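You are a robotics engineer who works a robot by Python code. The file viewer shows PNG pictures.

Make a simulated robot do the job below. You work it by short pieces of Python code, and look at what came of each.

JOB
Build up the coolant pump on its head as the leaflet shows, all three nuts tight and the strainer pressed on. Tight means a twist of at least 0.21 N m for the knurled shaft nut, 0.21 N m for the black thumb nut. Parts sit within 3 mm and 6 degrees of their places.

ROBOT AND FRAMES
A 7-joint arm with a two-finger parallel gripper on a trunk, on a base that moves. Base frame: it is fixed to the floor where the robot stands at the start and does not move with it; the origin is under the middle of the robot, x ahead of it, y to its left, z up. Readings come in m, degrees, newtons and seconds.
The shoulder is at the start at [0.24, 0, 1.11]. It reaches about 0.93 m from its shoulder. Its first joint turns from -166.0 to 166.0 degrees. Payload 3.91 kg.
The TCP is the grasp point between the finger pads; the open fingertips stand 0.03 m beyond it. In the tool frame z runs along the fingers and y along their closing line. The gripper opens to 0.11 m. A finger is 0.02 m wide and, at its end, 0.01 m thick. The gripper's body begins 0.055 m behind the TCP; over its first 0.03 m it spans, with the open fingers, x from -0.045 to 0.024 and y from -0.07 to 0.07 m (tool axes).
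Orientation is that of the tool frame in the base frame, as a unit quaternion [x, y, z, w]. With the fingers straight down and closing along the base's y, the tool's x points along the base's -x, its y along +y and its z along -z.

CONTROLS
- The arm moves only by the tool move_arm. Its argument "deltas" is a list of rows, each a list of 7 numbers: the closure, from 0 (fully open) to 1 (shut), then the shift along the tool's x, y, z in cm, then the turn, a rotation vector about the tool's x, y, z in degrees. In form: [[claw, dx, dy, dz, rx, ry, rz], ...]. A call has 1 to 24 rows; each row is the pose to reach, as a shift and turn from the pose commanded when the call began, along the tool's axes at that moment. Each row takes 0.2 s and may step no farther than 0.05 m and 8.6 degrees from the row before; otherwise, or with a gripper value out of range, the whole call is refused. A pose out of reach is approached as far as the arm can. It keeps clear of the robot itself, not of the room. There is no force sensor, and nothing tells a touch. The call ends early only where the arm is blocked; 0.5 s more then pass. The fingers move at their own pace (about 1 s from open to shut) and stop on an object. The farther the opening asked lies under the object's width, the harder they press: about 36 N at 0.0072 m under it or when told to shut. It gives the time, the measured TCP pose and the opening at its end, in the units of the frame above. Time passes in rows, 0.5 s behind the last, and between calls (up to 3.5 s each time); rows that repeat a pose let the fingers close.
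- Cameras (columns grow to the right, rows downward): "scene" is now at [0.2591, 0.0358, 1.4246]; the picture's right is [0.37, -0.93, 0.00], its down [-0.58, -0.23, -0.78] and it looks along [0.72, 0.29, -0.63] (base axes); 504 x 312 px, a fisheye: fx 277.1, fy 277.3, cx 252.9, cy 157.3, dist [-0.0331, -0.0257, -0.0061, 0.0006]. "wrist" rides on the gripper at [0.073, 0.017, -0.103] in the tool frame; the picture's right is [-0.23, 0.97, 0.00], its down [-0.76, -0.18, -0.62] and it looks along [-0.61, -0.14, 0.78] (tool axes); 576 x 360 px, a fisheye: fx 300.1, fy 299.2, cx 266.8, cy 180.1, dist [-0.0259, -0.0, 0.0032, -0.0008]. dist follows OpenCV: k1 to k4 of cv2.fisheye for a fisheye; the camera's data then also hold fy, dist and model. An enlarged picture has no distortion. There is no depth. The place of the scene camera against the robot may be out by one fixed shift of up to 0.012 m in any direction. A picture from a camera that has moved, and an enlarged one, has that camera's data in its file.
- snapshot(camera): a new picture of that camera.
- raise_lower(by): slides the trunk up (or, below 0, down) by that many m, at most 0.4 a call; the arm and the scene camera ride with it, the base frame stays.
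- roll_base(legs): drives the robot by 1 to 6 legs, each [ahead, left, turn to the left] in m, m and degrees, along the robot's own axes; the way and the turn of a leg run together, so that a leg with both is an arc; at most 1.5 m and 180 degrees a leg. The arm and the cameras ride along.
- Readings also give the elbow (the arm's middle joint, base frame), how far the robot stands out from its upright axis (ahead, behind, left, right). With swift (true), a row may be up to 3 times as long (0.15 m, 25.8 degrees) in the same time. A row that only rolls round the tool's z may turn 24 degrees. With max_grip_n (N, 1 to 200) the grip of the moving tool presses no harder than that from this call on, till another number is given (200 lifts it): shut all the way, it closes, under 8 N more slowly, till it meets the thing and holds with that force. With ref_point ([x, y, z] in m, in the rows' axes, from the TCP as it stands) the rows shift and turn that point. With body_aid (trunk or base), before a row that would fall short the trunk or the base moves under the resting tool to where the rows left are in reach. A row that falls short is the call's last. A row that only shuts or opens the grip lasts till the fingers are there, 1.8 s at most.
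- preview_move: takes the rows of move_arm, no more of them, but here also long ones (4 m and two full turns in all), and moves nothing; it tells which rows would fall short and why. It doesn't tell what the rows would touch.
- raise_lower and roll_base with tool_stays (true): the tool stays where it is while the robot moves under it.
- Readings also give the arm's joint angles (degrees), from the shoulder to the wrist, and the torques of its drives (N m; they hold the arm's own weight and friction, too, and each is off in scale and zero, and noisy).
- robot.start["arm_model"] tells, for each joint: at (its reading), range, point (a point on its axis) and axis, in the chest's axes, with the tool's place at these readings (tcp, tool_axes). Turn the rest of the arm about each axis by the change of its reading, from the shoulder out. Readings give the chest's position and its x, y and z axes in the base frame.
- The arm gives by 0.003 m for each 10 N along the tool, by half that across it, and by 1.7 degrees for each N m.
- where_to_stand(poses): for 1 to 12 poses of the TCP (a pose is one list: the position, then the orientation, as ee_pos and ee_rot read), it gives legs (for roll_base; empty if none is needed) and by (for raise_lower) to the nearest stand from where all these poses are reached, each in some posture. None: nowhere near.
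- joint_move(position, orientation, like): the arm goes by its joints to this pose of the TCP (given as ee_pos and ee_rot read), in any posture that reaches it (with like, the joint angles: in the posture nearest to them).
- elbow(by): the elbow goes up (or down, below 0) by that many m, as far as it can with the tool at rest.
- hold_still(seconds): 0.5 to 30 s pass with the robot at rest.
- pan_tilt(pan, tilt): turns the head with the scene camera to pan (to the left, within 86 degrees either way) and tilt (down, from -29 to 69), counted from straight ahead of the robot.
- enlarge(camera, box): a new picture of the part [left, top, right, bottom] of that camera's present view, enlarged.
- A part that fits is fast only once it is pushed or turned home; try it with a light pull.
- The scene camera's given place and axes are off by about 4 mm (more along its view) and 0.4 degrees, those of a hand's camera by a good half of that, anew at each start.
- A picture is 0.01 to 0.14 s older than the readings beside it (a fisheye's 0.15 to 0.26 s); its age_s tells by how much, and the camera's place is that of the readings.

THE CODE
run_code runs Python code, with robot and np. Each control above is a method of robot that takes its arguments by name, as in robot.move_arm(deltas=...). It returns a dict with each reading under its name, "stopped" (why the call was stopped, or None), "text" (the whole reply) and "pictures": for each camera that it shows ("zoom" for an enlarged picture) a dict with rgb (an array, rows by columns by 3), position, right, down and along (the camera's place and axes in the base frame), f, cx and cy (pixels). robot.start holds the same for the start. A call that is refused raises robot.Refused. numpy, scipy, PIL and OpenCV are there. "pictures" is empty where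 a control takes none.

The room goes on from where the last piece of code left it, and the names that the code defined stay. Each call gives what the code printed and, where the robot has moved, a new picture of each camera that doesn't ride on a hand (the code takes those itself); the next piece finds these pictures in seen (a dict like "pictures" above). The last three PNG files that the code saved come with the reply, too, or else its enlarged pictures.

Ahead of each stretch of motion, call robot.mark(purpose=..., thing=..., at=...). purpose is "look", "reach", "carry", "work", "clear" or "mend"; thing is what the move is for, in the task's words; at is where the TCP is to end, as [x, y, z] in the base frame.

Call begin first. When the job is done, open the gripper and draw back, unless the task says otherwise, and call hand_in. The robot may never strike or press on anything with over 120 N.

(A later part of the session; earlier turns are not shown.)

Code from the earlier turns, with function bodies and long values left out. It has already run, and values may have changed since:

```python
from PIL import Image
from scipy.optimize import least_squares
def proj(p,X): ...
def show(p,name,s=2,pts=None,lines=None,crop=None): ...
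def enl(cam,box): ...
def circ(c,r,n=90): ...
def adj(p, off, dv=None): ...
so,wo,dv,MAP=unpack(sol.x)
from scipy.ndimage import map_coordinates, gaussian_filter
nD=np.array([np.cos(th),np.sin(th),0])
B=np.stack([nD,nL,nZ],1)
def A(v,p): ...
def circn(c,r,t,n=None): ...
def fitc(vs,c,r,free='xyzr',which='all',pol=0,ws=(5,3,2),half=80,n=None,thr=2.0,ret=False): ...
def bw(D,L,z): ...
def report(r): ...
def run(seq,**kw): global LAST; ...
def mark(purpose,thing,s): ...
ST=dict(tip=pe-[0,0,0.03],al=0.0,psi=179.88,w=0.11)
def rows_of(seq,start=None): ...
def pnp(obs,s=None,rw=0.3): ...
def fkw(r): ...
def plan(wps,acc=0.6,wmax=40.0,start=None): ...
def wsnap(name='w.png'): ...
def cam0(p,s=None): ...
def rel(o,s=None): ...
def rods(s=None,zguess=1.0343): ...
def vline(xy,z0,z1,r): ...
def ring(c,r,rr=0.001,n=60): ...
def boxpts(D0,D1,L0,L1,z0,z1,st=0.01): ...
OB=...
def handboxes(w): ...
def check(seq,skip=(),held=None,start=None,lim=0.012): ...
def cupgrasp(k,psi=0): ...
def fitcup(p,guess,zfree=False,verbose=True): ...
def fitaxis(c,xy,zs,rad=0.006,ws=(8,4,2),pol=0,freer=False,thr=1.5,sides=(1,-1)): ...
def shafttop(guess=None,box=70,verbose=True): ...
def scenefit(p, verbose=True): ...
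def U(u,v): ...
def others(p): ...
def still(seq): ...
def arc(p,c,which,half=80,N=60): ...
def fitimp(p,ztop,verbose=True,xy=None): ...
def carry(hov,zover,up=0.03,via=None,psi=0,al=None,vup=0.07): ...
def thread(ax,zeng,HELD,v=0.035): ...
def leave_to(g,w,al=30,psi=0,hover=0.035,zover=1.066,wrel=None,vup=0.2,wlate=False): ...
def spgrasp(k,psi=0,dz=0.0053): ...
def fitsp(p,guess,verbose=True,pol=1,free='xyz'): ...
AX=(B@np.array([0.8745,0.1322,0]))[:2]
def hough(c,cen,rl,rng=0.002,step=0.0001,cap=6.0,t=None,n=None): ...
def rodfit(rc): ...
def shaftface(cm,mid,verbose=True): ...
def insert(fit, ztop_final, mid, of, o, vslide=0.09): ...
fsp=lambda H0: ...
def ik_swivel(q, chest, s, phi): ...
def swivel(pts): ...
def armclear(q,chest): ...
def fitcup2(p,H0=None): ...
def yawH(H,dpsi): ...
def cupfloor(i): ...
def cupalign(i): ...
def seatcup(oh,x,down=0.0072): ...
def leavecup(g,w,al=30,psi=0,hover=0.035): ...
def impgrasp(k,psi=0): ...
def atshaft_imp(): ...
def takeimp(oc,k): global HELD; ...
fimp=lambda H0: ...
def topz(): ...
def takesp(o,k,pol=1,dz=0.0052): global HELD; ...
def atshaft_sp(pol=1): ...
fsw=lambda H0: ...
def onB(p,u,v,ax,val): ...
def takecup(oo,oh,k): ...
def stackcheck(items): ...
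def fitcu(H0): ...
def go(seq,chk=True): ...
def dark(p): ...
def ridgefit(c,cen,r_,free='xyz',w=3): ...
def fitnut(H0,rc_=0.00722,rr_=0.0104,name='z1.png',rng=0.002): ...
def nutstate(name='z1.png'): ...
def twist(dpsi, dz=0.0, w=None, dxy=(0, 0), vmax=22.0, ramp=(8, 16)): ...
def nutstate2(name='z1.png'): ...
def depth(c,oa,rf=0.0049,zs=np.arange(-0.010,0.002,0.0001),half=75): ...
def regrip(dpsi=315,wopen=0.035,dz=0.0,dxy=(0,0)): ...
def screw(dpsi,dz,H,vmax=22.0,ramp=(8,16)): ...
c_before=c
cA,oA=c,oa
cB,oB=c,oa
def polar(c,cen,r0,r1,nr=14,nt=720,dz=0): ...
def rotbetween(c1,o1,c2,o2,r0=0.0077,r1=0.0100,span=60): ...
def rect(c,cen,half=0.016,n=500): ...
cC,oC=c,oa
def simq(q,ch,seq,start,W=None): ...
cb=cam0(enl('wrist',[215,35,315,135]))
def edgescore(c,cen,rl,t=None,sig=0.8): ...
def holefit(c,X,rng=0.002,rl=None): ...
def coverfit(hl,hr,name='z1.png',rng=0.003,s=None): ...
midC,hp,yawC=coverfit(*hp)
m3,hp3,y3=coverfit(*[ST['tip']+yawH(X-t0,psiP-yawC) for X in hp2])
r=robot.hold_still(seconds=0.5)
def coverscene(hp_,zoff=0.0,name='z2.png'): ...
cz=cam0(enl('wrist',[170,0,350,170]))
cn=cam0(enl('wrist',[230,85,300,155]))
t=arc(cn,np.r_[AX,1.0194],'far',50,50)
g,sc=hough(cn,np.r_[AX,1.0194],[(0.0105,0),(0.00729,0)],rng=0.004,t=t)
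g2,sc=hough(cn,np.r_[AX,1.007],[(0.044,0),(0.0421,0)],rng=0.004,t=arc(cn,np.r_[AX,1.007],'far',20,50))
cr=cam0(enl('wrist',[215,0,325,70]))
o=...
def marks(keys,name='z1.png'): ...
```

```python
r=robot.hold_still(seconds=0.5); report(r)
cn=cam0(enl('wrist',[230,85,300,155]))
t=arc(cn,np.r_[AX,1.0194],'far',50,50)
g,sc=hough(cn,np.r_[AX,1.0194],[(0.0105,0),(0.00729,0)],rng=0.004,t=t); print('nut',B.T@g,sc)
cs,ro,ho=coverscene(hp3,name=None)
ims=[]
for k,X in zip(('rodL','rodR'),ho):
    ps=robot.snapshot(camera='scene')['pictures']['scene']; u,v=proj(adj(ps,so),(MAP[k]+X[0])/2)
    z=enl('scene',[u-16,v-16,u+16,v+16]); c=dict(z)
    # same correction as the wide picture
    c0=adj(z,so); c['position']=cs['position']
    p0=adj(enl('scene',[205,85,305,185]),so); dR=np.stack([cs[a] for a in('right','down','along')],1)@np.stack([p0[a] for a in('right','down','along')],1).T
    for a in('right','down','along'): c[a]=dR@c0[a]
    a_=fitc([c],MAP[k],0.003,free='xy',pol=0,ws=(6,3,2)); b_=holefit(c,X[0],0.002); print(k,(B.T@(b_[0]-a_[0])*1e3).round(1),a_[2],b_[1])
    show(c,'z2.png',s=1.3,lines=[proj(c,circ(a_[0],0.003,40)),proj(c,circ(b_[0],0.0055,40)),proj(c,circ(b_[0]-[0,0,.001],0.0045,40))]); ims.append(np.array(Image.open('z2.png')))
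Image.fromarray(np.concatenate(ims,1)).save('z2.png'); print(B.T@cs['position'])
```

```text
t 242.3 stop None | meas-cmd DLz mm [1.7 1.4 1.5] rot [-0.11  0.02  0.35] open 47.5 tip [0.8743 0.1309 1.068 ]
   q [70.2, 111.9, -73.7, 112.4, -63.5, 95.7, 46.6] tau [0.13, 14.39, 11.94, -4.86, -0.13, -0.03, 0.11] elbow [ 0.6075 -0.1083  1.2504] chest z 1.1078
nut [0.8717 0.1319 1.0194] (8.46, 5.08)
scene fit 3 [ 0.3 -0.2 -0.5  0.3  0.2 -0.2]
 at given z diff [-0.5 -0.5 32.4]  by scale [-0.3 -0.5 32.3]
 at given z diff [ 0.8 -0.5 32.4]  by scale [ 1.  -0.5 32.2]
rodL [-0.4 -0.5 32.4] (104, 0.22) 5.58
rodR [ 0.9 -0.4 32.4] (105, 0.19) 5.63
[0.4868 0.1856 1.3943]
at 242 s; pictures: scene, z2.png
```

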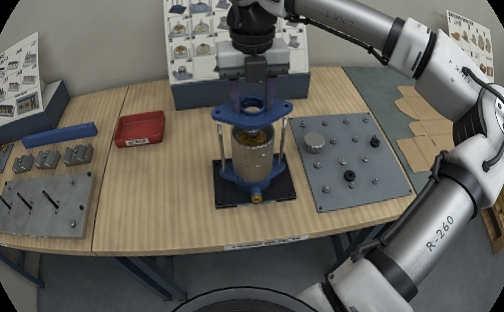

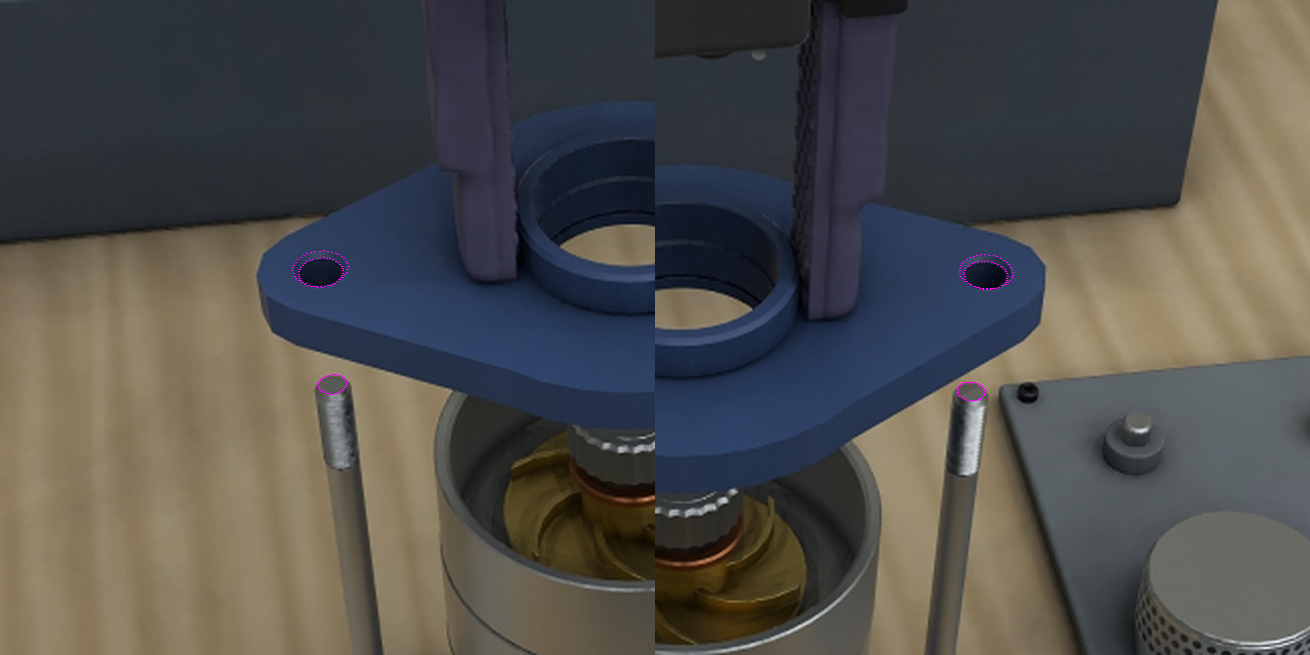

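```python
t1=ST['tip']+bw(-0.0017,0.0006,0)-bw(0,0,0)
seq=still(plan([dict(tip=np.r_[t1[:2],1.058],psi=ST['psi']-0.18,v=0.03,r=0.003),dict(tip=np.r_[t1[:2],1.0405],v=0.02)],acc=0.15))
mark('carry','blue cover',dict(seq[-1],tip=np.r_[t1[:2],1.019]))
tprev=ST['tip']
r=run(seq)
m4,hp4,y4=coverfit(*[X+ST['tip']-tprev for X in hp3])
cn=cam0(enl('wrist',[230,85,300,155]))
g,sc=hough(cn,np.r_[AX,1.0206],[(0.0105,0),(0.00729,0)],rng=0.004,t=arc(cn,np.r_[AX,1.0194],'far',70,50)); print('nut',B.T@g,sc)
show(enl('scene',[205,95,305,175]),'z2.png',s=1.8)
```

```text
t 244.1 stop None | meas-cmd DLz mm [-0.4  0.6  0.3] rot [-0.02 -0.11 -0.06] open 47.5 tip [0.8726 0.1315 1.0405]
   q [70.5, 110.4, -76.1, 115.1, -65.8, 93.2, 48.0] tau [0.63, 13.75, 11.96, -4.32, -0.14, 0.1, 0.1] elbow [ 0.608  -0.112   1.2417] chest z 1.1078
   TEXT ["joints allow a turn about the tool's z of: [50.0, -220.0]"]
holes: mid [0.8723 0.1316 1.0392] rel [-0.33  0.06 -1.35] yaw -0.17 [np.float64(5.93), np.float64(5.92)]
nut [0.8732 0.1315 1.0206] (11.09, 7.01)
at 244 s; pictures: scene, z1.png, z2.png
```

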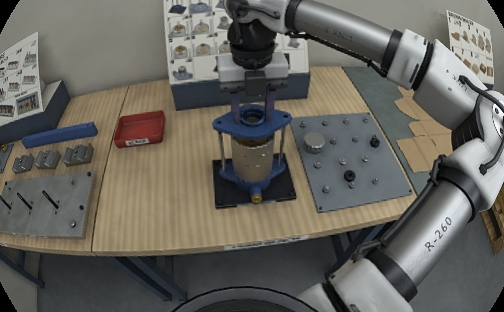

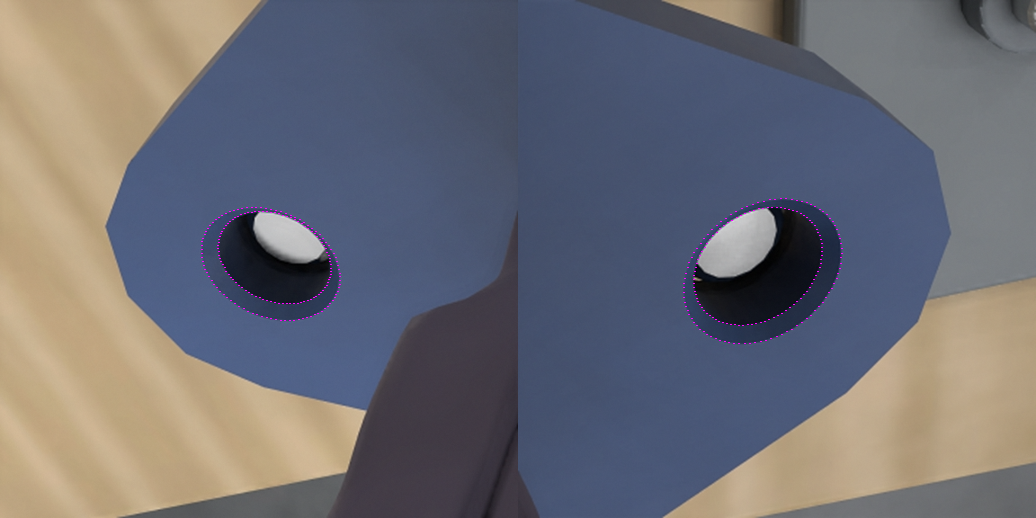

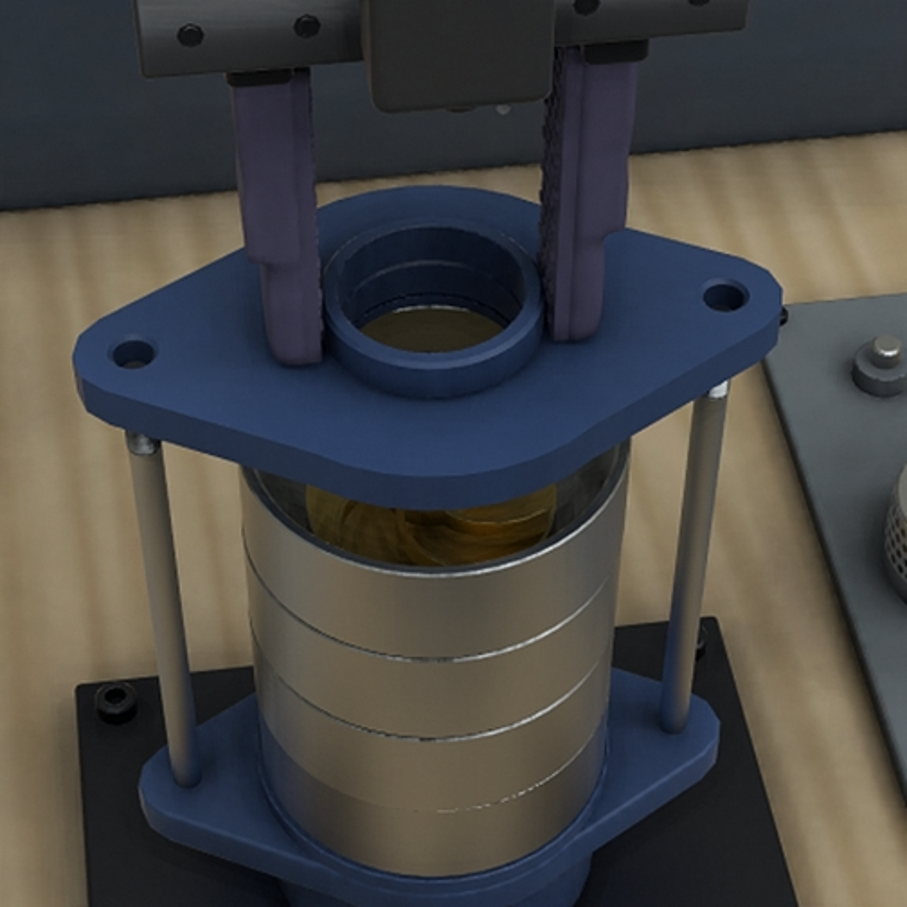

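```python
t1=ST['tip']+bw(0.0005,0,0)-bw(0,0,0); tprev=ST['tip']
seq=still(plan([dict(tip=np.r_[t1[:2],1.025],v=0.035,r=0.002),dict(tip=np.r_[t1[:2],1.0165],v=0.015)],acc=0.2))
r=run(seq)
m5,hp5,y5=coverfit(*[X+ST['tip']-tprev for X in hp4],rng=0.0015)
mid,rp=rodfit(rods()); print('rods over the plate %.1f mm'%((mid[2]-m5[2])*1e3))
cs=scenefit(enl('scene',[205,95,305,175])); show(cs,'z2.png',s=1.8)
```

```text
t 245.6 stop None | meas-cmd DLz mm [1.1 0.1 2.8] rot [ 0.07 -0.25  0.05] open 47.5 tip [0.8731 0.1315 1.0165]
   q [70.5, 109.0, -78.3, 116.4, -67.8, 91.4, 48.3] tau [0.56, 13.07, 9.18, -3.15, -0.17, 0.0, 0.15] elbow [ 0.6091 -0.1149  1.2309] chest z 1.1081
   TEXT ["joints allow a turn about the tool's z of: [70.0, -220.0]"]
holes: mid [0.8728 0.1316 1.0153] rel [-0.33  0.02 -1.22] yaw -0.19 [np.float64(4.79), np.float64(4.38)]
rods: mid [0.8733 0.1321 1.0314] yaw -0.08 [(86, 0.42), (86, 0.47)]
rods over the plate 16.1 mm
scene fit 3 [ 0.2 -0.2 -0.6  0.3  0.5 -0.2]
at 246 s; pictures: scene, z1.png, z2.png
```

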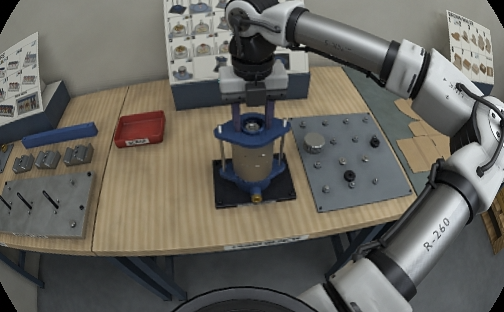

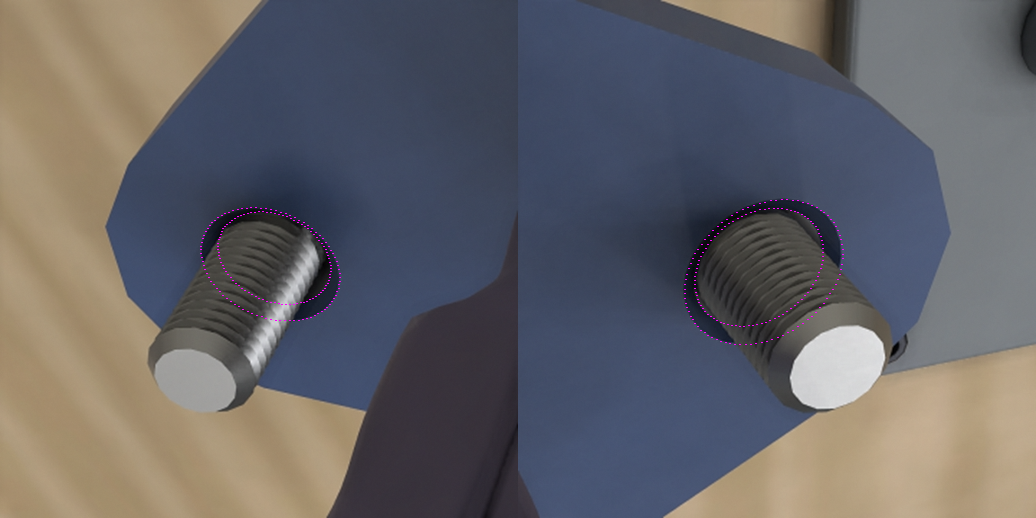

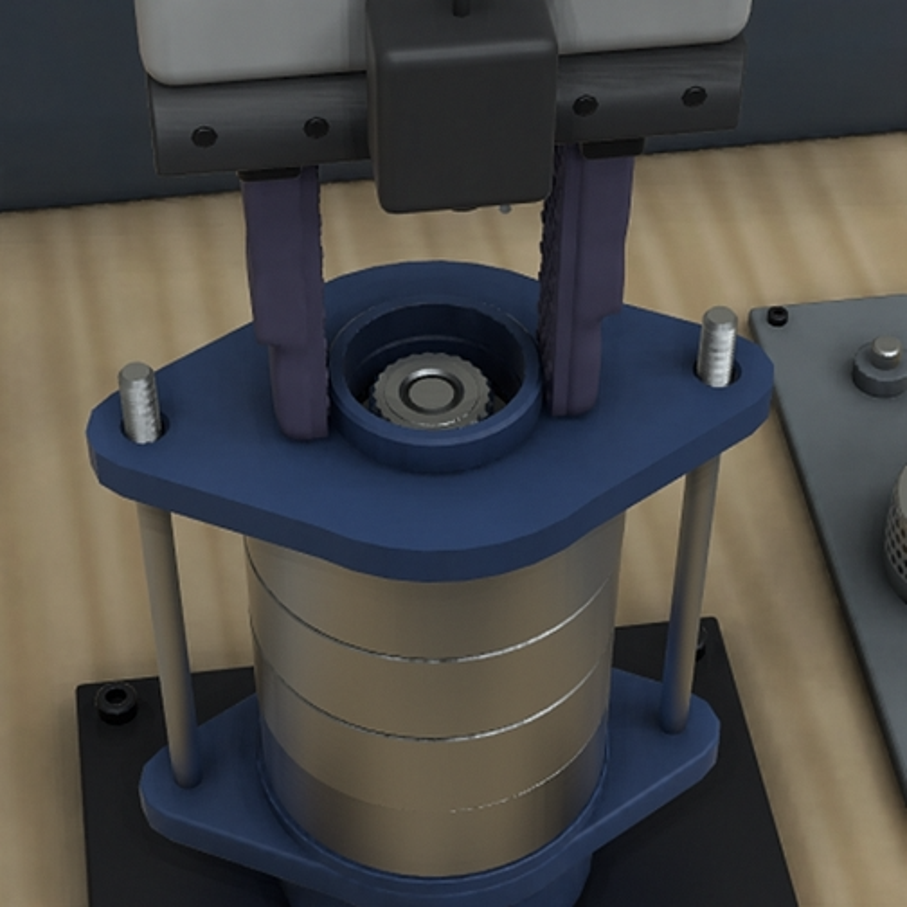

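```python
im=gaussian_filter(cb['rgb'].astype(float).mean(2),0.6); t=arc(cb,midC,'far',25,40)
zs=np.arange(0.011,-0.018,-0.0005)
print([(round(z*1e3,1),int(map_coordinates(im,proj(cb,circn(midC+[0,0,z],0.020,t))[:,::-1].T,order=1).mean())) for z in zs])
# front wall in the scene picture
im=gaussian_filter(cs['rgb'].astype(float),(0.5,0.5,0)); cen=np.r_[(MAP['rodL']+MAP['rodR'])[:2]/2,0]
t=arc(cs,cen,'near',12,20)
for R_ in(0.048,0.050):
  print(R_,[(round(z,4),[int(map_coordinates(im[...,k],proj(cs,circn(cen+[0,0,z],R_,t))[:,::-1].T,order=1).mean()) for k in(0,2)]) for z in np.arange(1.022,1.002,-0.001)])
cw=cam0(enl('wrist',[200,15,340,110])); 
o=fitc([cw],m5,0.048,free='r',which='near',half=20,pol=0,ws=(12,4,2),thr=1.0); print('waist r',o[1],o[2]); show(cw,'z1.png',s=1.5,lines=[proj(cw,circ(m5,o[1],360))])
```

```text
[(np.float64(11.0), 95), (np.float64(10.5), 83), (np.float64(10.0), 62), (np.float64(9.5), 48), (np.float64(9.0), 33), (np.float64(8.5), 32), (np.float64(8.0), 31), (np.float64(7.5), 31), (np.float64(7.0), 31), (np.float64(6.5), 31), (np.float64(6.0), 30), (np.float64(5.5), 30), (np.float64(5.0), 30), (np.float64(4.5), 30), (np.float64(4.0), 30), (np.float64(3.5), 29), (np.float64(3.0), 29), (np.float64(2.5), 29), (np.float64(2.0), 29), (np.float64(1.5), 29), (np.float64(1.0), 29), (np.float64(0.5), 29), (np.float64(-0.0), 23), (np.float64(-0.5), 19), (np.float64(-1.0), 21), (np.float64(-1.5), 27), (np.float64(-2.0), 29), (np.float64(-2.5), 28), (np.float64(-3.0), 28), (np.float64(-3.5), 28), (np.float64(-4.0), 28), (np.float64(-4.5), 28), (np.float64(-5.0), 28), (np.float64(-5.5), 28), (np.float64(-6.0), 28), (np.float64(-6.5), 27), (np.float64(-7.0), 27), (np.float64(-7.5), 27), (np.float64(-8.0), 27), (np.float64(-8.5), 27), (np.float64(-9.0), 24), (np.float64(-9.5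), 14), (np.float64(-10.0), 13), (np.float64(-10.5), 21), (np.float64(-11.0), 22), (np.float64(-11.5), 19), (np.float64(-12.0), 17), (np.float64(-12.5), 14), (np.float64(-13.0), 14), (np.float64(-13.5), 17), (np.float64(-14.0), 18), (np.float64(-14.5), 20), (np.float64(-15.0), 22), (np.float64(-15.5), 25), (np.float64(-16.0), 27), (np.float64(-16.5), 29), (np.float64(-17.0), 31), (np.float64(-17.5), 34)]
0.048 [(np.float64(1.022), [45, 99]), (np.float64(1.021), [47, 98]), (np.float64(1.02), [37, 79]), (np.float64(1.019), [33, 68]), (np.float64(1.018), [33, 68]), (np.float64(1.017), [33, 68]), (np.float64(1.016), [33, 68]), (np.float64(1.015), [33, 68]), (np.float64(1.014), [34, 68]), (np.float64(1.013), [34, 68]), (np.float64(1.012), [34, 68]), (np.float64(1.011), [36, 62]), (np.float64(1.01), [65, 66]), (np.float64(1.009), [78, 63]), (np.float64(1.008), [78, 61]), (np.float64(1.007), [79, 62]), (np.float64(1.006), [79, 62]), (np.float64(1.005), [81, 64]), (np.float64(1.004), [82, 65]), (np.float64(1.003), [83, 65]), (np.float64(1.002), [84, 66])]
0.05 [(np.float64(1.022), [34, 74]), (np.float64(1.021), [33, 68]), (np.float64(1.02), [33, 68]), (np.float64(1.019), [33, 68]), (np.float64(1.018), [33, 68]), (np.float64(1.017), [34, 68]), (np.float64(1.016), [34, 68]), (np.float64(1.015), [34, 68]), (np.float64(1.014), [34, 67]), (np.float64(1.013), [40, 61]), (np.float64(1.012), [72, 68]), (np.float64(1.011), [78, 62]), (np.float64(1.01), [78, 61]), (np.float64(1.009), [79, 62]), (np.float64(1.008), [80, 63]), (np.float64(1.007), [81, 64]), (np.float64(1.006), [83, 65]), (np.float64(1.005), [83, 65]), (np.float64(1.004), [85, 66]), (np.float64(1.003), [85, 66]), (np.float64(1.002), [85, 66])]
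waist r 0.04765680409819623 (42, 0.39)
at 246 s; pictures: z1.png
```

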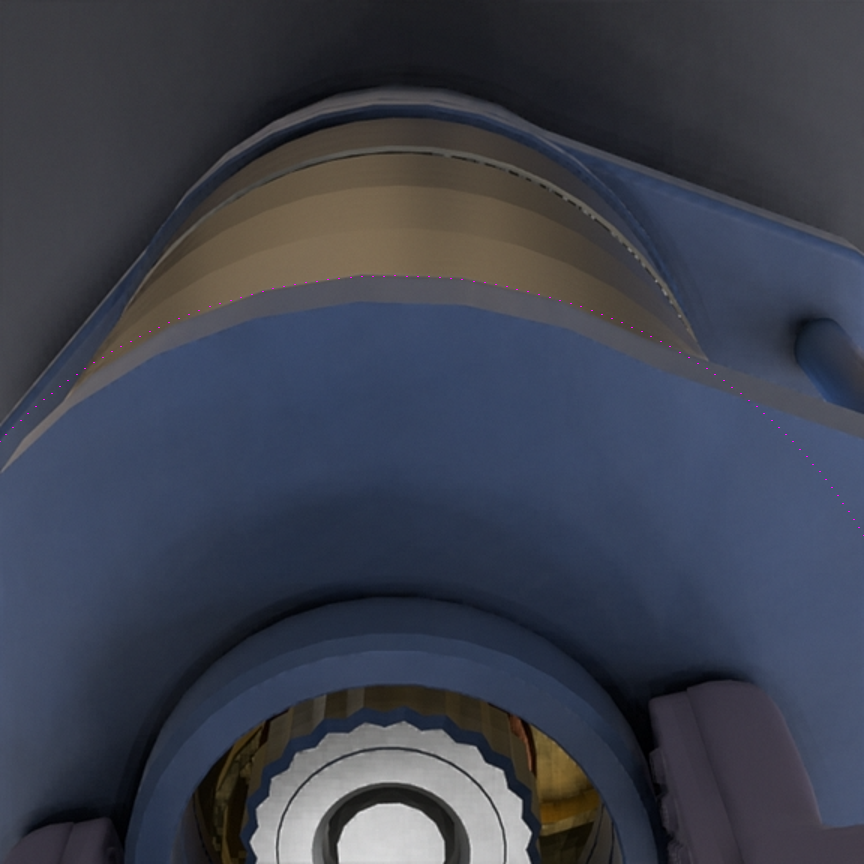

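```python
def prof(c,cen,dz,rs,which='far',half=10):
    im=gaussian_filter(c['rgb'].astype(float).mean(2),0.6); t=arc(c,cen,which,half,30)
    v=np.array([map_coordinates(im,proj(c,circn(np.array(cen)+[0,0,dz],r_,t))[:,::-1].T,order=1).mean() for r_ in rs]); g=np.gradient(v)
    pk=[i for i in range(1,len(g)-1) if abs(g[i])>=abs(g[i-1]) and abs(g[i])>abs(g[i+1]) and abs(g[i])>2.0]
    return [(round(rs[i]*1e3,1),round(g[i])) for i in pk]
rs=np.arange(0.036,0.049,0.0001)
o_b=fitc([c_before],np.r_[bw(0.8748,0.1305,0)[:2],1.0218],0.00729,free='xyz',pol=0,ws=(8,3,2))
for nm,c_,o_ in(('45',cA,oA),('15',cB,oB),('-7',cC,oC),('200',c_before,o_b)):
    print(nm,B.T@o_[0],o_[2],prof(c_,o_[0],-0.0124-(0.0013 if nm=='200' else 0),rs))
print('far side at hover',prof(cr,bw(0.8723,0.1315,1.0206),-0.0124,rs,'near'))
cn=cam0(enl('wrist',[225,80,305,160]))
g,sc=hough(cn,np.r_[ST['tip'][:2],1.0165],[(0.0105,0),(0.00729,0)],rng=0.003); on=fitc([cn],g,0.00729,free='xyz',pol=0,ws=(3,2)); ob=ridgefit(cn,on[0],0.0105,'xyz')
print('nut',B.T@on[0],on[2],B.T@ob[0],ob[2],'plate',B.T@m5)
show(cn,'z1.png',s=1.3,lines=[proj(cn,circ(on[0],0.00729))])
```

```text
45 [0.8741 0.1305 1.0205] (120, 0.09) [(np.float64(41.2), 6), (np.float64(43.1), 30), (np.float64(45.1), -24)]
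15 [0.8739 0.1305 1.0206] (120, 0.08) [(np.float64(40.9), 9), (np.float64(42.8), 19), (np.float64(44.8), -12)]
-7 [0.8739 0.1307 1.0206] (120, 0.08) [(np.float64(40.8), 9), (np.float64(42.7), 21), (np.float64(44.7), -29)]
200 [0.8746 0.1308 1.0218] (118, 0.1) [(np.float64(40.8), 30), (np.float64(42.7), -17), (np.float64(44.7), -9)]
far side at hover [(np.float64(38.7), 14), (np.float64(41.3), -24), (np.float64(42.2), 3), (np.float64(44.1), 21), (np.float64(44.7), -10)]
nut [0.8732 0.1322 1.0166] (120, 0.09) [0.8731 0.1322 1.0165] (120, 0.13) plate [0.8728 0.1316 1.0153]
at 246 s; pictures: z1.png
```

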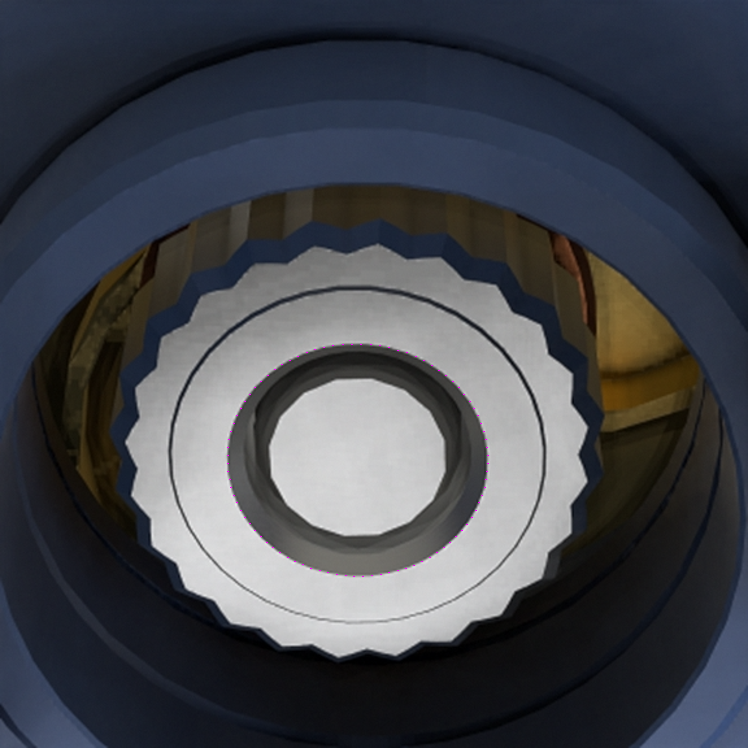

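```python
ZP=1.0181
def ring(c,r_,n=40,rad=0.001): return np.c_[circ(c,r_,n),np.full(n,rad)]
cen=(MAP['rodL']+MAP['rodR'])/2
pl=[ring([*cen[:2],ZP-0.001],r_,60) for r_ in(0.028,0.034,0.04,0.045)]+[ring([*MAP[k][:2],ZP-0.001],r_,24) for k in('rodL','rodR') for r_ in(0.008,0.014)]
OB['cover']=np.concatenate(pl); OB['boss']=ring([*cen[:2],ZP+0.009],0.023,60)
def still2(seq): return seq+[dict(seq[-1]),dict(seq[-1])]
gW=np.r_[MAP['w1'][:2],0.8540]
rel_=[dict(ST,w=0.060)]
t0=ST['tip']
wps=[dict(tip=np.r_[t0[:2],1.066],r=0.025,v=0.15),dict(tip=np.r_[(t0+0.85*(gW-t0))[:2],1.06],psi=0,w=0.036,r=0.09),dict(tip=gW+[0,0,0.06],r=0.02),dict(tip=gW+[0,0,0.028],v=0.06)]
seq=still2(plan(wps,start=rel_[-1]))
check(seq+[dict(seq[-1],tip=gW)],start=rel_[-1],lim=0.025)
print([(round(s['w']*1e3),(B.T@s['tip']).round(3).tolist()) for s in seq])
print(robot.preview_move(deltas=rows_of(rel_+seq))['text'])
```

```text
clear(mm,row): {'shaft/tip': (24.0, 1), 'rodL/tip': (20.5, 1), 'rodL/finger': (20.4, 1), 'rodR/tip': (19.0, 2), 'rodR/finger': (20.0, 1), 'stack/tip': (12.8, 1), 'cover/tip': (1.6, 1), 'boss/tip': (5.7, 1), 'boss/finger': (19.7, 1), 'w1/tip': (15.0, 15)}
[(60, [0.873, 0.132, 1.029]), (60, [0.874, 0.126, 1.059]), (36, [0.876, 0.086, 1.065]), (36, [0.879, 0.043, 1.063]), (36, [0.882, -0.001, 1.061]), (36, [0.885, -0.043, 1.05]), (36, [0.887, -0.076, 1.022]), (36, [0.888, -0.092, 0.981]), (36, [0.889, -0.103, 0.939]), (36, [0.889, -0.108, 0.907]), (36, [0.889, -0.109, 0.891]), (36, [0.889, -0.109, 0.882]), (36, [0.889, -0.109, 0.882]), (36, [0.889, -0.109, 0.882])]
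every row is in reach
at 246 s; pictures: scene
```

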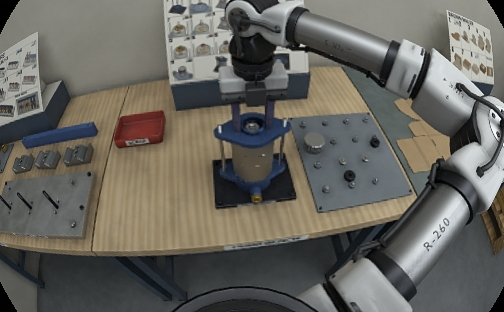

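```python
for s in seq[:3]: s['w']=0.060
mark('clear','blue cover',dict(ST,tip=np.r_[t0[:2],1.06]))
r=run(rel_)
mark('reach','steel washer',dict(seq[-1],tip=gW))
r=run(seq)
cw=cam0(wsnap(None)); u,v=proj(cw,MAP['w1']); cz=cam0(enl('wrist',[u-35,v-35,u+35,v+35])); show(cz,'z1.png',s=1.5,pts=[proj(cz,MAP['w1'])])
cs=scenefit(enl('scene',[205,95,305,175])); show(cs,'z2.png',s=1.8)
```

```text
t 246.6 stop None | meas-cmd DLz mm [0.4 2.8 3.5] rot [-0.04 -0.23 -0.06] open 58.9 tip [0.8731 0.1315 1.0165]
   q [70.3, 109.1, -78.4, 116.5, -67.9, 91.3, 48.6] tau [2.08, 12.04, 5.06, -3.08, -0.98, 0.9, 0.08] elbow [ 0.611  -0.112   1.2348] chest z 1.1079
   TEXT ["joints allow a turn about the tool's z of: [70.0, -220.0]"]
t 249.6 stop None | meas-cmd DLz mm [ 1.8 -0.   2.7] rot [-0.13 -0.09  0.2 ] open 35.9 tip [ 0.8891 -0.1087  0.882 ]
   q [84.6, 94.0, -91.8, 98.8, -86.5, 87.6, 13.8] tau [-0.61, 16.57, 9.89, -1.42, -0.15, -0.08, 0.06] elbow [ 0.5305 -0.159   1.1333] chest z 1.1071
   TEXT ["joints allow a turn about the tool's z of: [160.0, -180.0]"]
scene fit 3 [ 0.1 -0.1 -0.6  0.4  0.5 -0.3]
at 250 s; pictures: scene, z1.png, z2.png
```

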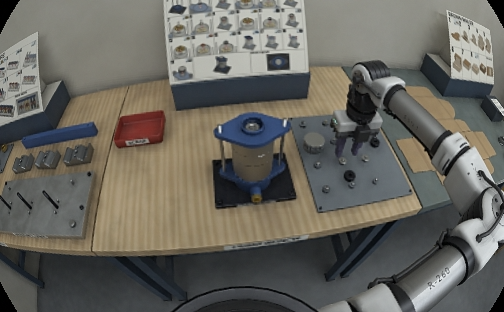

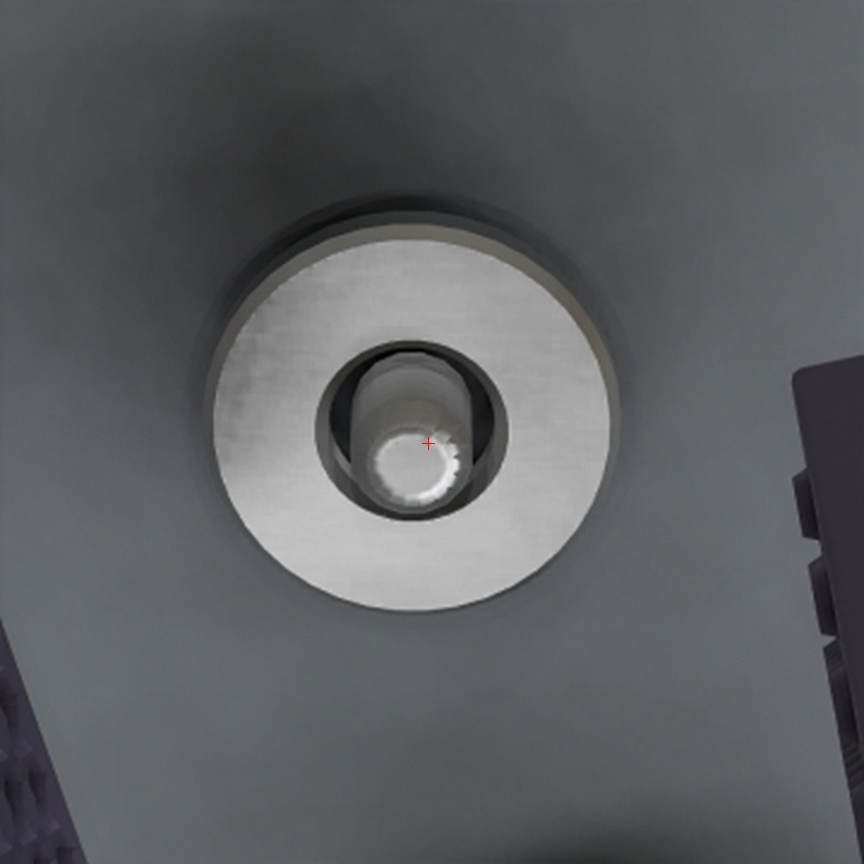

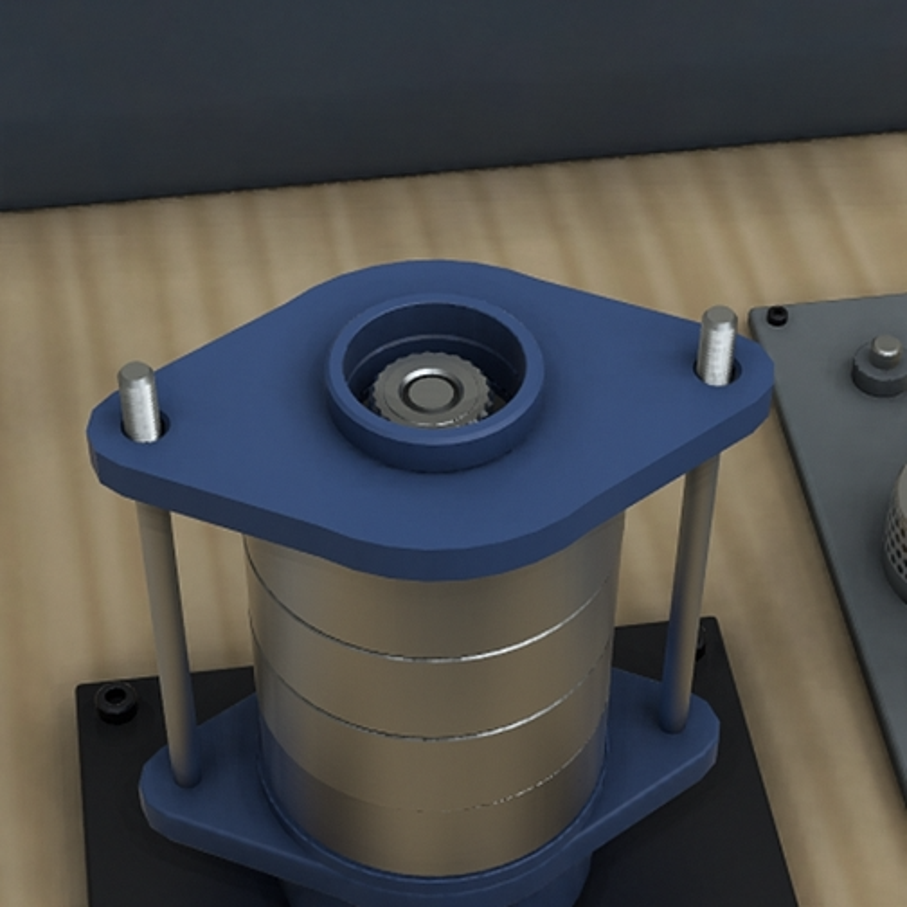

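```python
show(enl('scene',[232,28,310,76]),'z2.png',s=2.2)
show(enl('scene',[168,46,240,86]),'z3.png',s=2.2)
g,sc=hough(cz,np.r_[MAP['w1'][:2],0.856],[(0.0105,0),(0.0051,0)],rng=0.003)
oo=fitc([cz],g,0.0105,free='xyr',pol=0,ws=(8,3,2)); oi=fitc([cz],g,0.0051,free='xyr',pol=0,ws=(6,3,2)); print('outer',B.T@oo[0],oo[1:],'inner',B.T@oi[0],oi[1:])
# hand height from neighbouring pins
obs=marks([('w2',0.002),('cu',0.005),('thA',0.0052),('pegB',0.003)],'z0.png')
show(cz,'z1.png',s=1.5,lines=[proj(cz,circ(a[0],a[1])) for a in(oo,oi)])
```

```text
outer [ 0.8879 -0.1074  0.856 ] (np.float64(0.010387769584036031), (120, 0.12)) inner [ 0.8879 -0.1074  0.856 ] (np.float64(0.005080128855942451), (120, 0.09))
w2 [-1.3  1.5  0. ] 2.0 (97, 0.17) (5.87, 4.51)
cu [1.1 0.3 0. ] 5.03 (37, 0.21) (2.71, 2.6)
thA [0.3 0.9 0. ] 5.22 (120, 0.11) (5.74, 2.54)
pegB [0.8 2.1 0. ] 2.97 (74, 0.28) (4.1, 3.37)
at 250 s; pictures: z3.png, z0.png, z1.png
```

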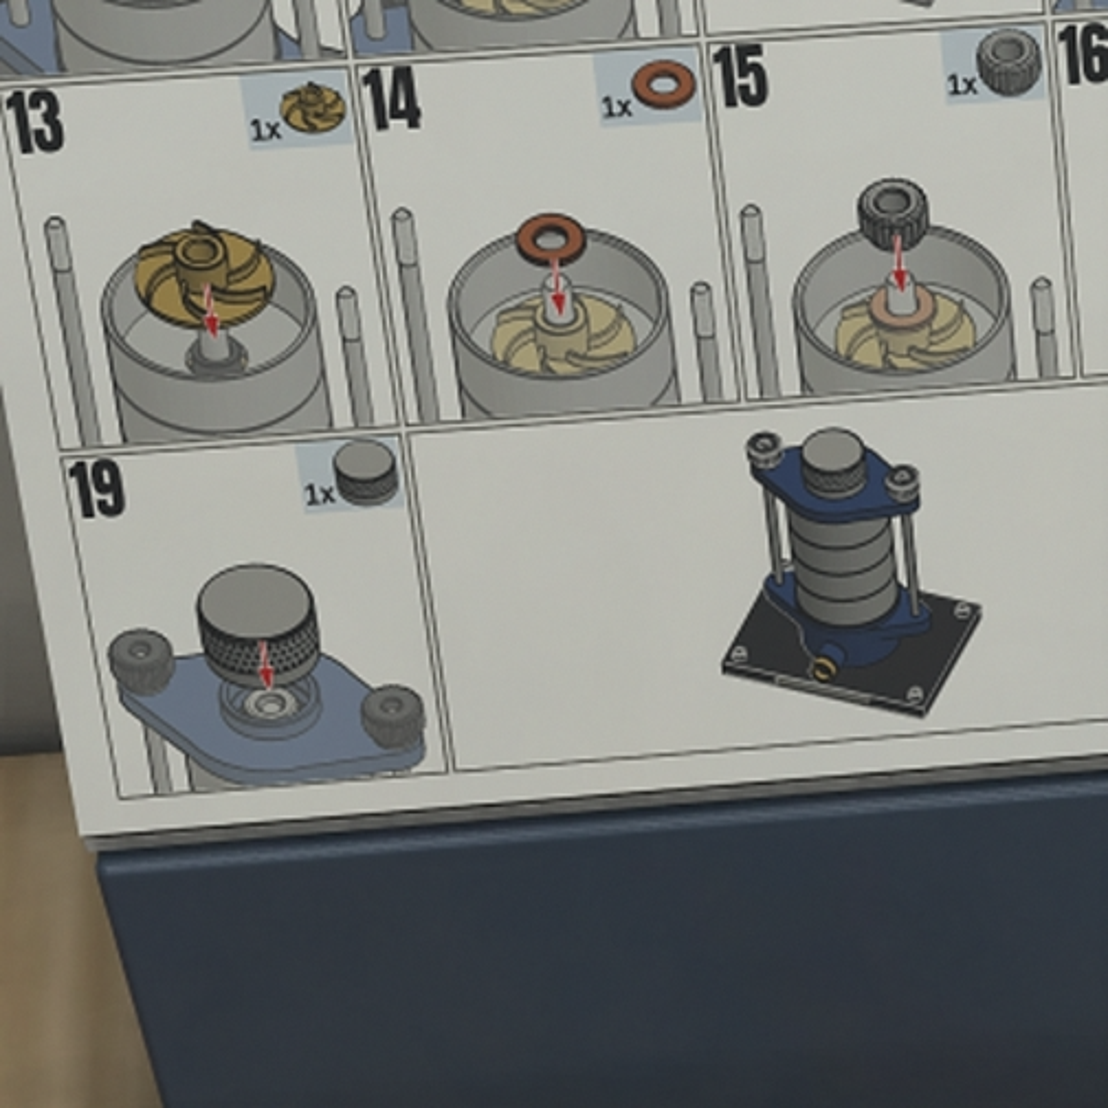

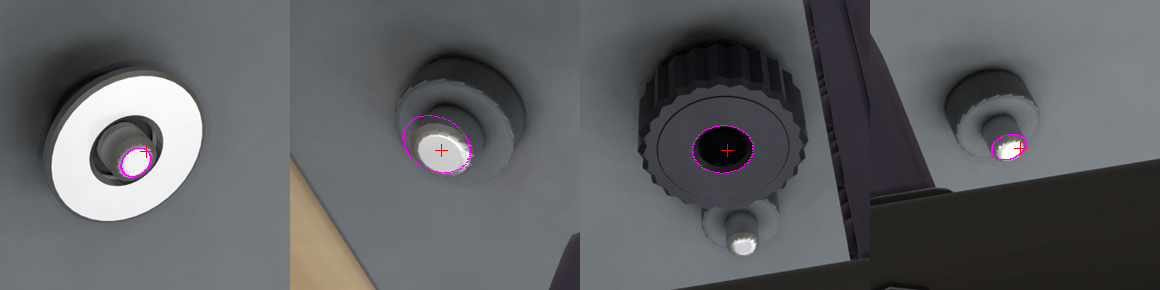

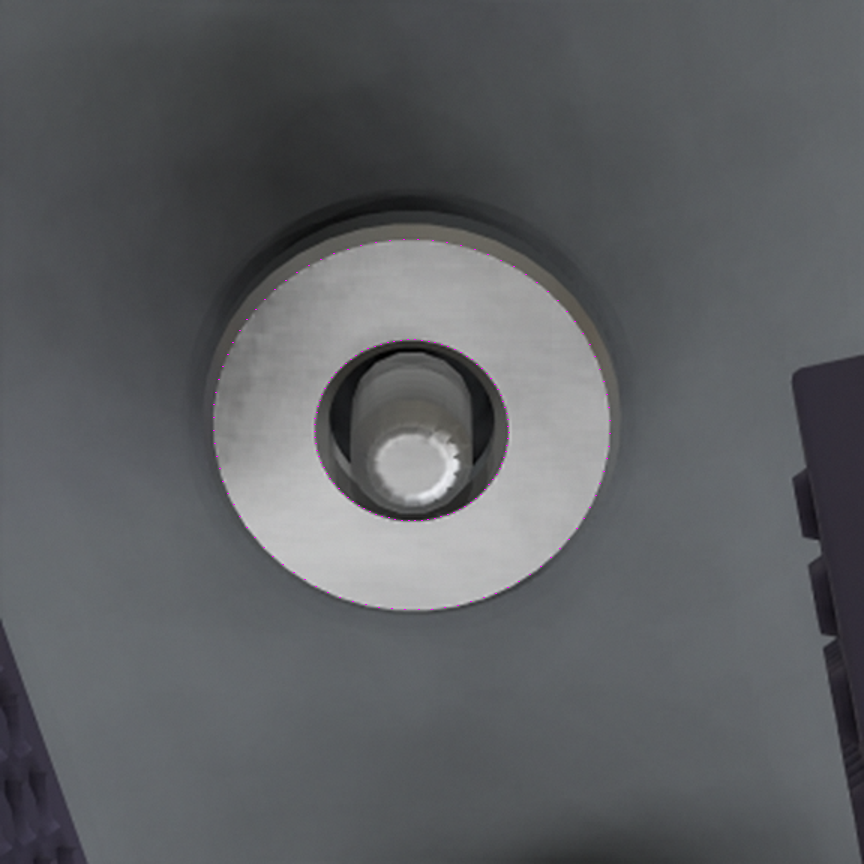

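```python
def pinfit(keys,name='z0.png',s=None,half=16):
    cw=cam0(wsnap(None),s); obs=[]; ims=[]
    for k,r_ in keys:
        u,v=proj(cw,MAP[k]); c=cam0(enl('wrist',[u-half,v-half,u+half,v+half]),s)
        g,sc=hough(c,MAP[k],[(r_,0)],rng=0.0035,step=0.0001,cap=12.); o=fitc([c],g,r_,free='xyr',pol=0,ws=(3,2))
        print(k,(B.T@(o[0]-MAP[k])*1e3).round(2),round(o[1]*1e3,2),o[2],sc); obs.append((k,c,proj(c,o[0])))
        show(c,name,s=300/c['rgb'].shape[0],lines=[proj(c,circ(o[0],o[1]))],pts=[proj(c,MAP[k])]); ims.append(np.array(Image.open(name))[:290,:290])
    Image.fromarray(np.concatenate(ims,1)).save(name)
    s_=least_squares(lambda x:np.concatenate([proj(c,MAP[k]+x)-uv for k,c,uv in obs]),np.zeros(3),x_scale=1e-3)
    print('map->commanded shift',(B.T@s_.x*1e3).round(2),'res px',s_.fun.round(1)); return s_.x
sh=pinfit([('w1',0.002),('w2',0.002),('cu',0.0035)])
# the two washers' tops, at equal height
u,v=proj(cw,MAP['w2']); c2_=cam0(enl('wrist',[u-30,v-30,u+30,v+30]))
for z in(0.853,0.854,0.855,0.856):
    a=fitc([cz],np.r_[oo[0][:2],z],0.0105,free='xyr',pol=0,ws=(14,5,2)); g,sc=hough(c2_,np.r_[(MAP['w2']+sh)[:2],z],[(0.0105,0),(0.0051,0)],rng=0.003); b=fitc([c2_],g,0.0105,free='xyr',pol=0,ws=(5,3,2))
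    print(z,'sep',round(np.linalg.norm(a[0]-b[0])*1e3,2),'r',round(a[1]*1e3,2),round(b[1]*1e3,2),B.T@a[0])
show(c2_,'z1.png',s=1.5)
show(enl('scene',[232,28,310,76]),'z2.png',s=2.2)
```

```text
w1 [-1.17  1.05  0.  ] 2.01 (78, 0.34) (9.11, 7.1)
w2 [-1.27  1.46  0.  ] 1.99 (99, 0.21) (10.57, 8.12)
cu [-0.55  0.43  0.  ] 3.45 (99, 0.19) (9.31, 6.16)
map->commanded shift [-1.5   1.17 -1.04] res px [-0.4 -1.8 -0.7 -3.   1.1  5.3]
0.853 sep 71.1 r 11.02 10.56 [ 0.887  -0.1072  0.853 ]
0.854 sep 70.78 r 10.52 10.5 [ 0.887  -0.1072  0.854 ]
0.855 sep 70.34 r 10.45 10.43 [ 0.8875 -0.1073  0.855 ]
0.856 sep 69.89 r 10.39 10.36 [ 0.8879 -0.1074  0.856 ]
at 250 s; pictures: z0.png, z1.png, z2.png
```

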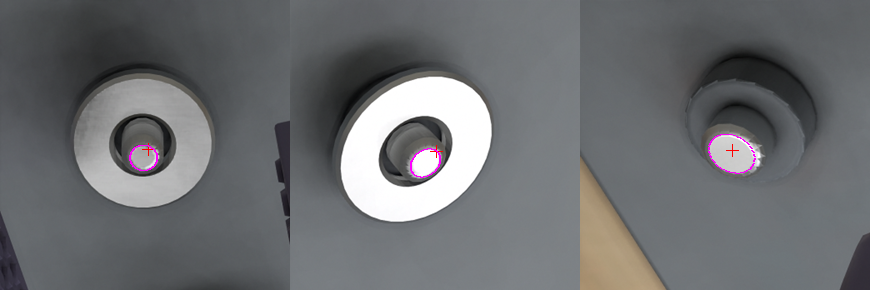

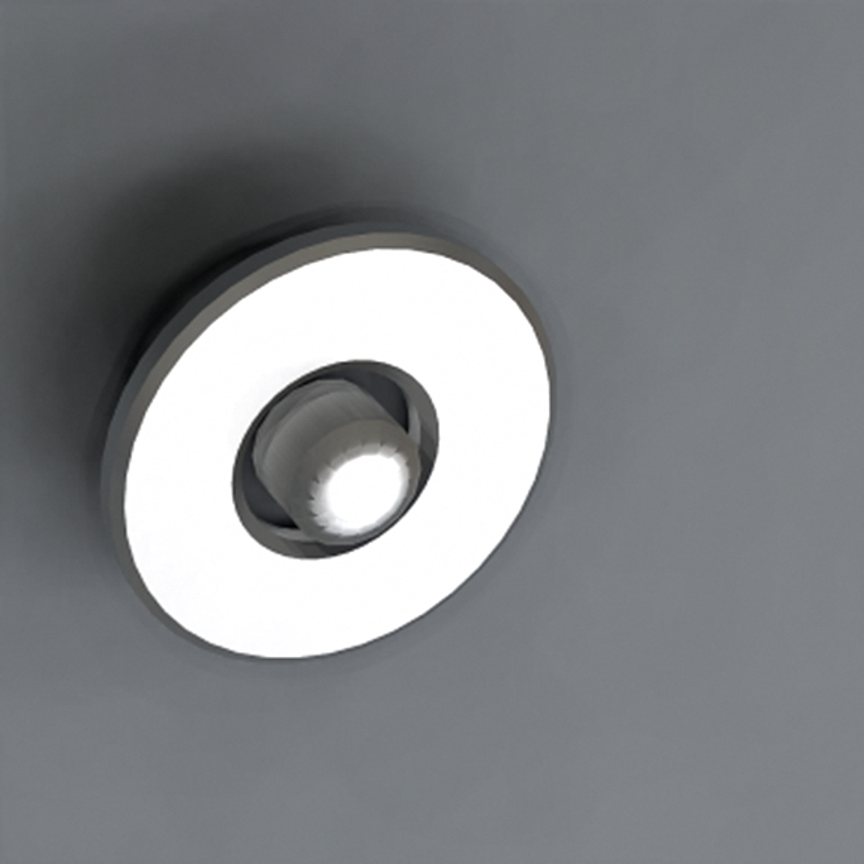

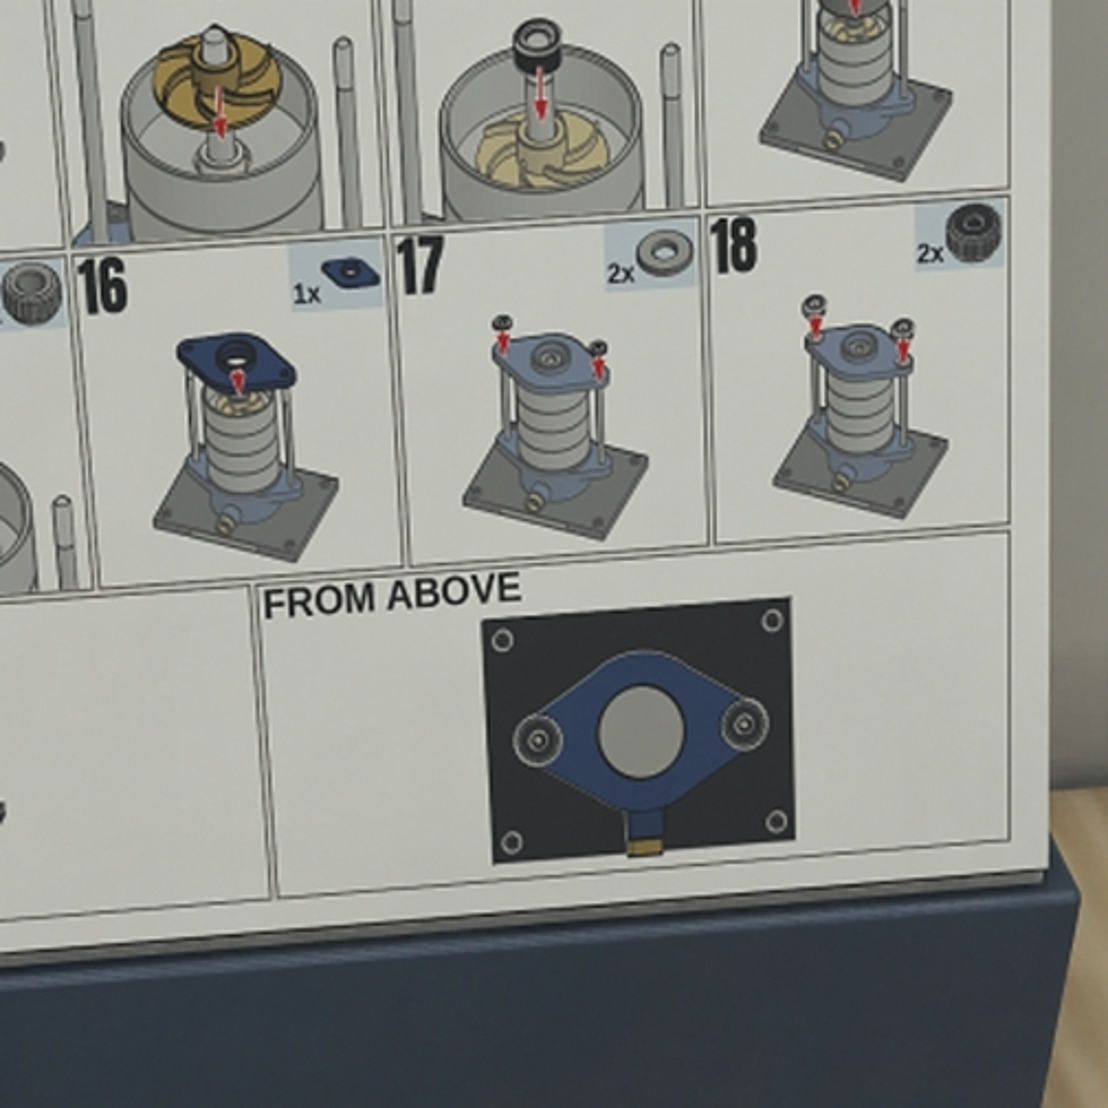

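```python
RW=(0.01041,0.00509)
def fitw(X,name='z1.png',rng=0.003,zfree=True):
    cw=cam0(wsnap(None)); u,v=proj(cw,X); c=cam0(enl('wrist',[u-40,v-40,u+40,v+40]))
    g,sc=hough(c,X,[(RW[0],0),(RW[1],0)],rng=rng,cap=12.)
    oo=fitc([c],g,RW[0],free='xyz' if zfree else 'xy',pol=0,ws=(5,3,2)); oi=fitc([c],oo[0],RW[1],free='xy',pol=0,ws=(3,2))
    print('washer',B.T@oo[0],'rel',rel(oo),oo[2],'hole',rel(oi),oi[2])
    if name: show(c,name,s=1.3,lines=[proj(c,circ(a[0],a[1])) for a in(oo,oi)])
    return oo[0]
W1=bw(0.8878,-0.1074,0.8557)
gW=W1-[0,0,0.0042]
seq=still(plan([dict(tip=gW+[0,0,0.012],v=0.08,r=0.006),dict(tip=gW,v=0.035)],acc=0.3))
mark('reach','steel washer',seq[-1])
r=run(seq)
X=fitw(W1,'z0.png'); e=X-ST['tip']
if np.hypot(*e[:2])<0.002 and 0.003<e[2]<0.0065:
    r=run([dict(ST,w=0.0)],max_grip_n=18); X=fitw(X)
```

```text
t 250.8 stop None | meas-cmd DLz mm [0.4 0.2 1.6] rot [-0.13 -0.09  0.2 ] open 35.9 tip [ 0.8878 -0.1074  0.8515]
   q [84.7, 90.3, -93.9, 99.3, -90.4, 86.2, 14.3] tau [-0.11, 16.61, 10.29, -0.58, -0.18, -0.02, 0.16] elbow [ 0.5317 -0.1627  1.1123] chest z 1.1122
   TEXT ["joints allow a turn about the tool's z of: [160.0, -180.0]"]
washer [ 0.8885 -0.1076  0.8559] rel [ 0.65 -0.23  4.42] (113, 0.13) hole [ 0.65 -0.23  4.42] (120, 0.15)
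t 252.2 stop None | meas-cmd DLz mm [0.3 0.2 1.6] rot [-0.13 -0.09  0.2 ] open 21.1 tip [ 0.8878 -0.1074  0.8515]
   q [84.7, 90.3, -93.9, 99.3, -90.4, 86.2, 14.3] tau [-0.08, 17.03, 10.51, -0.36, -0.12, -0.01, 0.11] elbow [ 0.5317 -0.1627  1.1123] chest z 1.1122
   TEXT ["joints allow a turn about the tool's z of: [150.0, -180.0]"]
washer [ 0.8882 -0.1072  0.8567] rel [0.37 0.19 5.18] (103, 0.17) hole [0.37 0.21 5.18] (120, 0.19)
at 252 s; pictures: scene, z0.png, z1.png
```

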